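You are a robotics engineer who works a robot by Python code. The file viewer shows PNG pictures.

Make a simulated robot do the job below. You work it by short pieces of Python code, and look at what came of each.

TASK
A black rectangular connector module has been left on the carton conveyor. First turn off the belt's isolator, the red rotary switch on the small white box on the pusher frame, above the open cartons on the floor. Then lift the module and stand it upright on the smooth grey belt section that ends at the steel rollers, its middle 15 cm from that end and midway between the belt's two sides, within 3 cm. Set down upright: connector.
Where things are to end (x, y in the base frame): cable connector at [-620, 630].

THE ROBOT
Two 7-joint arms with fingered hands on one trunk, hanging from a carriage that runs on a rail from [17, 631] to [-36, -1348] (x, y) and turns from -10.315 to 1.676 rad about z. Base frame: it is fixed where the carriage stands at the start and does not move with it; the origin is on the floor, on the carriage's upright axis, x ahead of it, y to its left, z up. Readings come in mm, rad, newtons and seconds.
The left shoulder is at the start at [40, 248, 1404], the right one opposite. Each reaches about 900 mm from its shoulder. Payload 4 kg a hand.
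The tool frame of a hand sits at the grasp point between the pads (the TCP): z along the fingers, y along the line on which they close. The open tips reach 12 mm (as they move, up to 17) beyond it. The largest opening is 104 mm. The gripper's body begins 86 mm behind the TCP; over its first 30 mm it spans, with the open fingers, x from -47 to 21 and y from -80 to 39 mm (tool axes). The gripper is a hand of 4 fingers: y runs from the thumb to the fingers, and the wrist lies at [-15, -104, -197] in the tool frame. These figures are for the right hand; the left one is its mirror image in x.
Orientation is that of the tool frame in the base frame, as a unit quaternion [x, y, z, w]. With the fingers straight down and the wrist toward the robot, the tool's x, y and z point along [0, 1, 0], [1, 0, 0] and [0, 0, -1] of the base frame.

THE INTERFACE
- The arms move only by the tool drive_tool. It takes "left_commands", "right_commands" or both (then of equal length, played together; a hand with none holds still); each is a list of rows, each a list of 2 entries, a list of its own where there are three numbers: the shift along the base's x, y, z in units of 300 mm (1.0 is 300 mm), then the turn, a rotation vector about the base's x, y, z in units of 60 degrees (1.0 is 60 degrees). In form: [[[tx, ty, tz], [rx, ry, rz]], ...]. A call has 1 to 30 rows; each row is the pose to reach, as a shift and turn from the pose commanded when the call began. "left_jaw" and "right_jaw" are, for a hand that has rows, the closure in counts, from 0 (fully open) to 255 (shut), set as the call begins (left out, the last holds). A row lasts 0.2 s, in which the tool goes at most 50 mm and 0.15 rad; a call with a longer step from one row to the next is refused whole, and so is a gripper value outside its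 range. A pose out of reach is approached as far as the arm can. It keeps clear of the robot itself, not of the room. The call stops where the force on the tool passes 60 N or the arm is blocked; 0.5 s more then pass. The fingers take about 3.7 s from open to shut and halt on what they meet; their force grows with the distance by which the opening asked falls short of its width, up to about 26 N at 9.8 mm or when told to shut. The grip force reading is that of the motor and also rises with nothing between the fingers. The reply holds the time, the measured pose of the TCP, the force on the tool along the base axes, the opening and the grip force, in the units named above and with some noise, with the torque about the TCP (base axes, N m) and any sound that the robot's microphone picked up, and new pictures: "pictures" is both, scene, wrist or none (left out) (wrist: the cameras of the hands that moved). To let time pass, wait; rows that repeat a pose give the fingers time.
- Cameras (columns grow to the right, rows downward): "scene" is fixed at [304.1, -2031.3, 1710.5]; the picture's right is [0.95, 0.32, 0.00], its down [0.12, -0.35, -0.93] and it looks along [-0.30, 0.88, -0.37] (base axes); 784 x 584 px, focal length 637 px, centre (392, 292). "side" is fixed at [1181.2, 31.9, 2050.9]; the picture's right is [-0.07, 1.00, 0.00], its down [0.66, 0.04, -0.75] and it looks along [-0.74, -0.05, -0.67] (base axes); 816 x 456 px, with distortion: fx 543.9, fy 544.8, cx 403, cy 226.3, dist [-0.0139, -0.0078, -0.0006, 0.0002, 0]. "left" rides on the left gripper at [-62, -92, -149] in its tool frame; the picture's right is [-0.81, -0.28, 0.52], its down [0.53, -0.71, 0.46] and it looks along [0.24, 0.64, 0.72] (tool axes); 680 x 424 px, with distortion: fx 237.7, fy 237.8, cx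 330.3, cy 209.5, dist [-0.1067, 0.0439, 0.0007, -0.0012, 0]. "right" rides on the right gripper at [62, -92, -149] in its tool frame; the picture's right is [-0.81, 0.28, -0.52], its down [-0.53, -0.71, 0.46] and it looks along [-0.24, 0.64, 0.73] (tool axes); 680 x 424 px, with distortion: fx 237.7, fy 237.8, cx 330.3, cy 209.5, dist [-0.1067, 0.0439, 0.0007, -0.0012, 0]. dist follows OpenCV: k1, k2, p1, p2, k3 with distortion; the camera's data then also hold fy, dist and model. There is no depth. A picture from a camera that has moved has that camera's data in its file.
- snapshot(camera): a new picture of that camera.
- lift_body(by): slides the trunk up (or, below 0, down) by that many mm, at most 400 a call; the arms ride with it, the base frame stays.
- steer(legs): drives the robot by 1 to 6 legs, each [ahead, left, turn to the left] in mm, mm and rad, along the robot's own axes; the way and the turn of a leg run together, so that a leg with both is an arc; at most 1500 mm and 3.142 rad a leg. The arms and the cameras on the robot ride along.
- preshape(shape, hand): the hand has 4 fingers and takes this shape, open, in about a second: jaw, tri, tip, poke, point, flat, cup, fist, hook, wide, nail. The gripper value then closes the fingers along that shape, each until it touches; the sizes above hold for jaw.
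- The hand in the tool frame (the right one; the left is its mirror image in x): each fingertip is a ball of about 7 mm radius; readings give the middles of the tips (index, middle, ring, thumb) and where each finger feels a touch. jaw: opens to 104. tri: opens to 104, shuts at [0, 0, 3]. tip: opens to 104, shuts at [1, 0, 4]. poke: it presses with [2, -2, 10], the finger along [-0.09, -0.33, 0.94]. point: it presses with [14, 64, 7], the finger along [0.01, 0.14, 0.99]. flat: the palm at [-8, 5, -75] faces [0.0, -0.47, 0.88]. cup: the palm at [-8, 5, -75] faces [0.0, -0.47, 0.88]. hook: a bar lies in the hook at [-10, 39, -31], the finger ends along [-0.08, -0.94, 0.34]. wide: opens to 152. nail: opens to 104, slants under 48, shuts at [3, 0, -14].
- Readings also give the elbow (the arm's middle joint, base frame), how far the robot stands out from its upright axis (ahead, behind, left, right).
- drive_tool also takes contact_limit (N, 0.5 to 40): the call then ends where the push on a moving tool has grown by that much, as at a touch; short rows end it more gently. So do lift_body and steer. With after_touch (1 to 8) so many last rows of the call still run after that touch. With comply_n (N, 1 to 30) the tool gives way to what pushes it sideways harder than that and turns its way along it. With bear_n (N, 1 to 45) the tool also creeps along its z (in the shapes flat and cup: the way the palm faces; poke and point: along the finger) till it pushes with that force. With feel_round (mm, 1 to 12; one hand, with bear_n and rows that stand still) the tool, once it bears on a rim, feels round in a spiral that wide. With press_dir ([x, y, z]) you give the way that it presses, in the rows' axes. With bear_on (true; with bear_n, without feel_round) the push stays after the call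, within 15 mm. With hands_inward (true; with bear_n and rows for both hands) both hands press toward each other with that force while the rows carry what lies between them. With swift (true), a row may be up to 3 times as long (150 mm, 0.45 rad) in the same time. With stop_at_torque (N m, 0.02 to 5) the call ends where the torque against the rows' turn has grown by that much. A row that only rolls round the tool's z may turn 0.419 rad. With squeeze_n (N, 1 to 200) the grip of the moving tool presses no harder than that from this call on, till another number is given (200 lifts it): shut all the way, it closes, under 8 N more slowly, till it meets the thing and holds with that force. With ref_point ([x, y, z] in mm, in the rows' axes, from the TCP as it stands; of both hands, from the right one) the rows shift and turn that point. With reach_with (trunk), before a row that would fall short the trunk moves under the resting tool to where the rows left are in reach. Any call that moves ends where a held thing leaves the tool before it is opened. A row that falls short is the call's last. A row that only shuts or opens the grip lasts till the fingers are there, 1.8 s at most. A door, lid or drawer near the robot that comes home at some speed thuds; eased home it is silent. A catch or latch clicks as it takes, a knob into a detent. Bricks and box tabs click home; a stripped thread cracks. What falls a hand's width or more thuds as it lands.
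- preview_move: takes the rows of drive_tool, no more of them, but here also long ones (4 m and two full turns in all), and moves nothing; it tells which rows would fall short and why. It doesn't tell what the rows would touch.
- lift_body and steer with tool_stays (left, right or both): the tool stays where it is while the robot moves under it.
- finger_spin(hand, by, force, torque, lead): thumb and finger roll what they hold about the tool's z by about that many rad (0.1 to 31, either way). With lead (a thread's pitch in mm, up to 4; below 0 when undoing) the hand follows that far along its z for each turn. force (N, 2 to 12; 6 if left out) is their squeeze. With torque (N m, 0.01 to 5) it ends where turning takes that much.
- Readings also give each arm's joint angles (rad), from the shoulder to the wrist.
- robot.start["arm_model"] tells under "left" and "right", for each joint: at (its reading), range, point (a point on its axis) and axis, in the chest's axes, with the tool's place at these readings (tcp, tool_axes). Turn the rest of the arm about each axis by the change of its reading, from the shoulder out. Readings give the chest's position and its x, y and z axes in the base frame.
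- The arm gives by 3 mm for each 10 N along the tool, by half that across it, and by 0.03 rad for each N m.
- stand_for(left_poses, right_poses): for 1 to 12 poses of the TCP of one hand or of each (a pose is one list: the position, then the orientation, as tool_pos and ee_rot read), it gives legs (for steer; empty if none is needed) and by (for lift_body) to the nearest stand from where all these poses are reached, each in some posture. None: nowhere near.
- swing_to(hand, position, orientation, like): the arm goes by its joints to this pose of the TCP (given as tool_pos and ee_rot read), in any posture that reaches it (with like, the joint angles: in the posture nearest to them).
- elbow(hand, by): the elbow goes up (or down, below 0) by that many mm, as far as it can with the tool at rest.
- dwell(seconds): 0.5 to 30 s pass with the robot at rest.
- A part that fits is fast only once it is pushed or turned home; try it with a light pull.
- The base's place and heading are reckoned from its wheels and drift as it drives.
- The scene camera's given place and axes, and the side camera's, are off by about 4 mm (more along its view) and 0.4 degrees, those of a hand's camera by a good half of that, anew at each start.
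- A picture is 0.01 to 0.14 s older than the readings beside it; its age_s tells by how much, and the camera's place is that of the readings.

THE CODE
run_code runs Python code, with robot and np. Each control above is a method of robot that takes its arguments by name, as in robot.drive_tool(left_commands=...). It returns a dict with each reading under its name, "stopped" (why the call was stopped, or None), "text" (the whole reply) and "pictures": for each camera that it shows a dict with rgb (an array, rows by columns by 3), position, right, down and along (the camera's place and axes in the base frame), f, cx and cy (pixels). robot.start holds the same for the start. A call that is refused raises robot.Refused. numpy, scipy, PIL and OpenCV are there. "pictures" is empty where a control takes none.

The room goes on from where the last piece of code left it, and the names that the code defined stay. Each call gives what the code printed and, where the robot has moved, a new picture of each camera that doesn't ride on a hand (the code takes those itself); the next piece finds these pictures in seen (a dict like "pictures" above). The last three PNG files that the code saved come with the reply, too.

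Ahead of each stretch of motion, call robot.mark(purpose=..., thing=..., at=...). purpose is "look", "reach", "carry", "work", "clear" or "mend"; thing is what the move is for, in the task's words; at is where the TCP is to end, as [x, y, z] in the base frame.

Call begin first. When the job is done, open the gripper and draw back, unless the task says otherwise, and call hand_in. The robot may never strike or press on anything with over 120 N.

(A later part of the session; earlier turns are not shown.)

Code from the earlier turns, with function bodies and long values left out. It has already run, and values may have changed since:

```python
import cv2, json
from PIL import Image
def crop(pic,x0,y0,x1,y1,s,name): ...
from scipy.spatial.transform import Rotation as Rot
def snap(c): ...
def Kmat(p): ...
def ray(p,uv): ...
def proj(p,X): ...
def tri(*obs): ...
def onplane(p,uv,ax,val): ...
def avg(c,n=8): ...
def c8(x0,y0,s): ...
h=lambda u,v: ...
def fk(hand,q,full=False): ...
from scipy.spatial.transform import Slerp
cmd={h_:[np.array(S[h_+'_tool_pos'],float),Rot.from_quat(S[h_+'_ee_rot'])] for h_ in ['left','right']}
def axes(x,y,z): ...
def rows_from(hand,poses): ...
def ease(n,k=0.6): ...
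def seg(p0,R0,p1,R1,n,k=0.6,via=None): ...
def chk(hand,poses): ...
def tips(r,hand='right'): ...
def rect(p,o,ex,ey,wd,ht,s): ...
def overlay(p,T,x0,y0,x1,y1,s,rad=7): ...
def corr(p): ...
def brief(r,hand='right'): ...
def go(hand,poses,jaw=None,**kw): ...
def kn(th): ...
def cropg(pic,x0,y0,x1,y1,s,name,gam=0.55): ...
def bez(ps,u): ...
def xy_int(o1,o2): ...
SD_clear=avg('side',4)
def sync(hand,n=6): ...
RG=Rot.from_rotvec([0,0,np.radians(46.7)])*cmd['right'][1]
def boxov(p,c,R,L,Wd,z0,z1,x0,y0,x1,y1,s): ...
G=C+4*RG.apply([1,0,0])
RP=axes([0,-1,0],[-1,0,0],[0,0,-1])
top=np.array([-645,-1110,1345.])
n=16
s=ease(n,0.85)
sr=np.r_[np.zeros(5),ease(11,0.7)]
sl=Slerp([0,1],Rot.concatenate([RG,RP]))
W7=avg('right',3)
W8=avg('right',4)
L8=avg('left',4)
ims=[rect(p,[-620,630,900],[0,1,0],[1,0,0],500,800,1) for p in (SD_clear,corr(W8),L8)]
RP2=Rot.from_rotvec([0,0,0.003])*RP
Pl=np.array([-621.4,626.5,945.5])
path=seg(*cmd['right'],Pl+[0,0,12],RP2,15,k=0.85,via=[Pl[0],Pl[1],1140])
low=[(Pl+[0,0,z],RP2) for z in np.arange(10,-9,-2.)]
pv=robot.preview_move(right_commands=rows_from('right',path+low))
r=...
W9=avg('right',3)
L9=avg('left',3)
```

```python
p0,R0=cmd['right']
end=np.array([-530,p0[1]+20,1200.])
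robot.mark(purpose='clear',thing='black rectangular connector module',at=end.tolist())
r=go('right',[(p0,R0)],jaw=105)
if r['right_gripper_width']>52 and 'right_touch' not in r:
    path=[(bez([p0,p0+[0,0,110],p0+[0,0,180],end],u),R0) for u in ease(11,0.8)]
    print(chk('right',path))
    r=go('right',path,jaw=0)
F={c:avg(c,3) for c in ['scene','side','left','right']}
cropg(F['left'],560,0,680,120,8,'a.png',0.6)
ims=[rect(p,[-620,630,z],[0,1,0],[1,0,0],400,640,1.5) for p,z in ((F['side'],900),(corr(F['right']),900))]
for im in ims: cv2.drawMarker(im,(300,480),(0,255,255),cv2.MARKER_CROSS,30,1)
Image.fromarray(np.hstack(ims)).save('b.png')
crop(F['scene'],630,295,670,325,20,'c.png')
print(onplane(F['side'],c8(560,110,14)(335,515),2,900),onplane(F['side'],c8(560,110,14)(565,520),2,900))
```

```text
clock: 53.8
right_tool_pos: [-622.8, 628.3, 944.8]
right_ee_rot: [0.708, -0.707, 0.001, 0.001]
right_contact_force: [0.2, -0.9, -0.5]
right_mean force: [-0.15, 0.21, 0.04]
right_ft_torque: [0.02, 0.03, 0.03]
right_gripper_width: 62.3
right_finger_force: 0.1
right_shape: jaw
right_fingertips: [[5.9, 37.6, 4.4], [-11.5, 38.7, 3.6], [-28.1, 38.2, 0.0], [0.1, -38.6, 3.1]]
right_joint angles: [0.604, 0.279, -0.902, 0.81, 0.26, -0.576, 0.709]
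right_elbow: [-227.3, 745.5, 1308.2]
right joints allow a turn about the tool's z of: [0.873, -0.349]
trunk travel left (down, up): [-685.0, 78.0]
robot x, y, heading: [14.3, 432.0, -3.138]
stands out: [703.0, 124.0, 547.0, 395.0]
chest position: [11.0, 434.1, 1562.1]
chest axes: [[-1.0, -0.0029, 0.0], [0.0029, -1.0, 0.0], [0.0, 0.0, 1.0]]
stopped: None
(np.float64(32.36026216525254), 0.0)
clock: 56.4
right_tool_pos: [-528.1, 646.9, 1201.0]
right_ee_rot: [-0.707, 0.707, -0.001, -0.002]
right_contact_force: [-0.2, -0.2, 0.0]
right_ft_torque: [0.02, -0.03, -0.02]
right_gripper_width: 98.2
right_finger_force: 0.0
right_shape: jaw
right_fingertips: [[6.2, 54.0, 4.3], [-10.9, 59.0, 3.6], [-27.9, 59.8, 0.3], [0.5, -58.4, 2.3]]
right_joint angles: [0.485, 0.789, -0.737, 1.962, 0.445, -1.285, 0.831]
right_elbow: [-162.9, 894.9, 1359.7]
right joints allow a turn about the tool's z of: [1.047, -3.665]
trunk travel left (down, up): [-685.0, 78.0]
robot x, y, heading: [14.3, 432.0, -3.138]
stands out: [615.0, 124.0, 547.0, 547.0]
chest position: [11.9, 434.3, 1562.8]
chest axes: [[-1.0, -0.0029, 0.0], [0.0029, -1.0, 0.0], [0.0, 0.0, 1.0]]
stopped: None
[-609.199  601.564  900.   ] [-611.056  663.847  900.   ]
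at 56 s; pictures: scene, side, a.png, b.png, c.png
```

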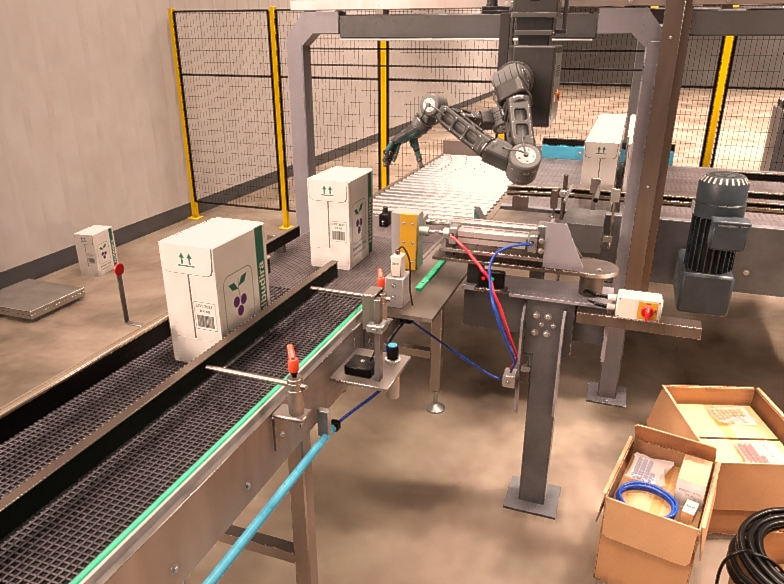

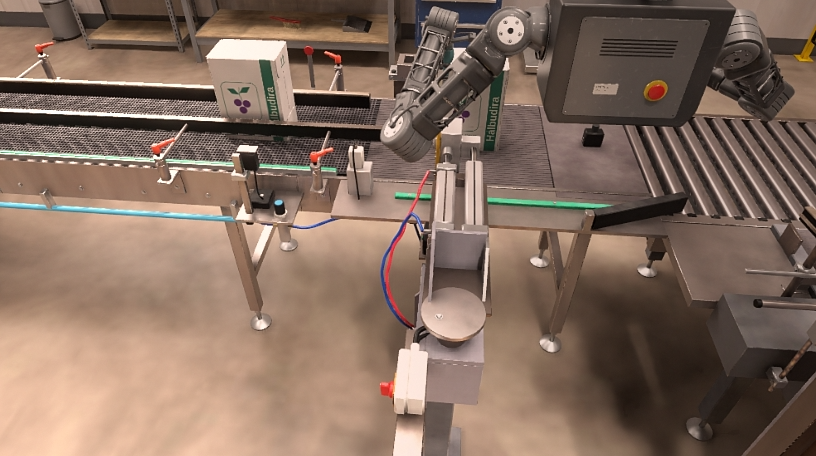

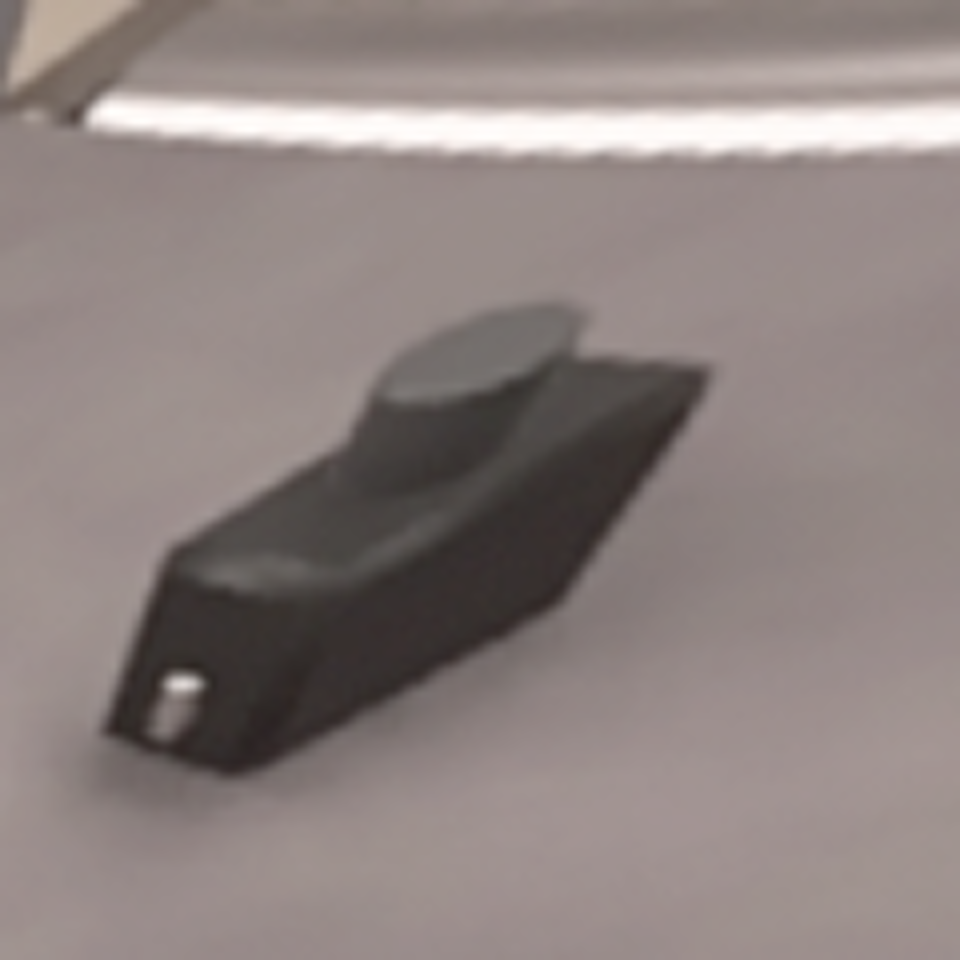

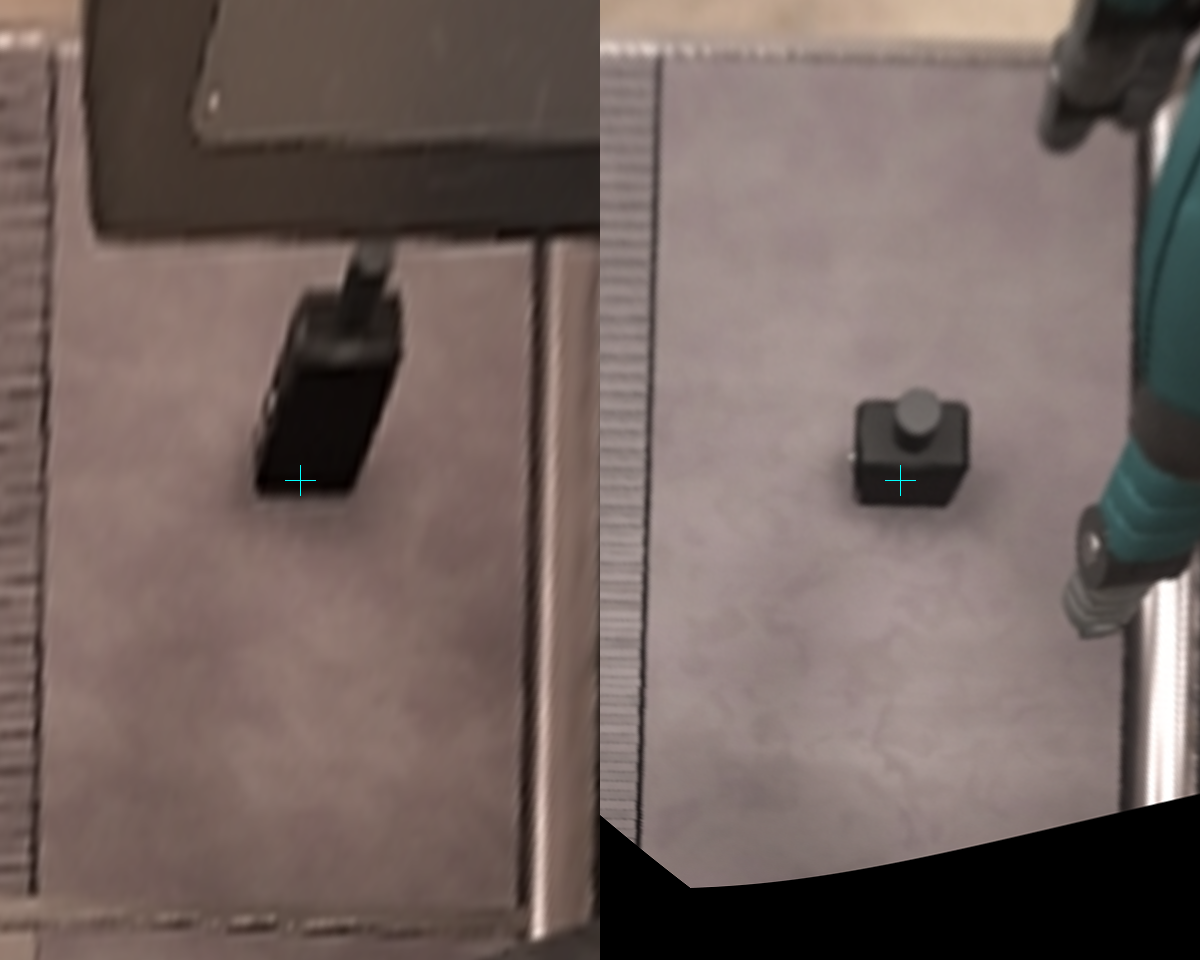

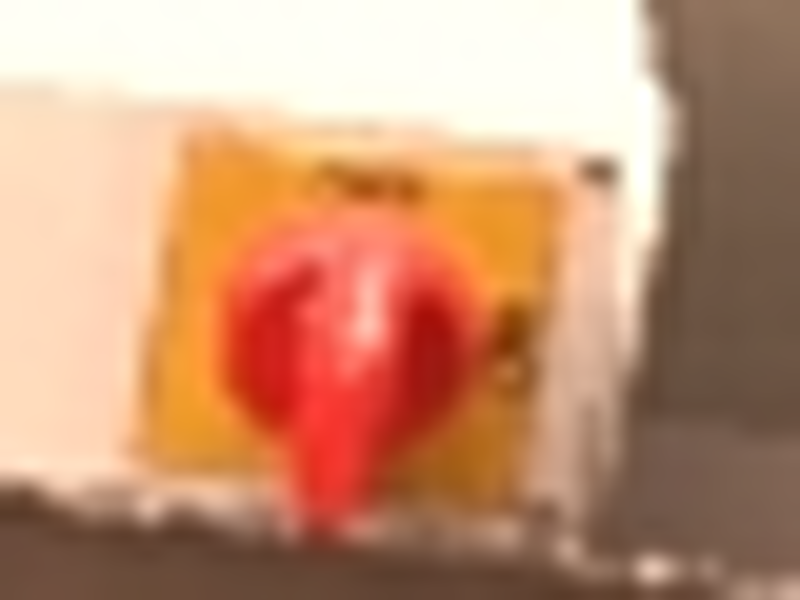

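Request:
hand_in()

```text
Handed in.
```

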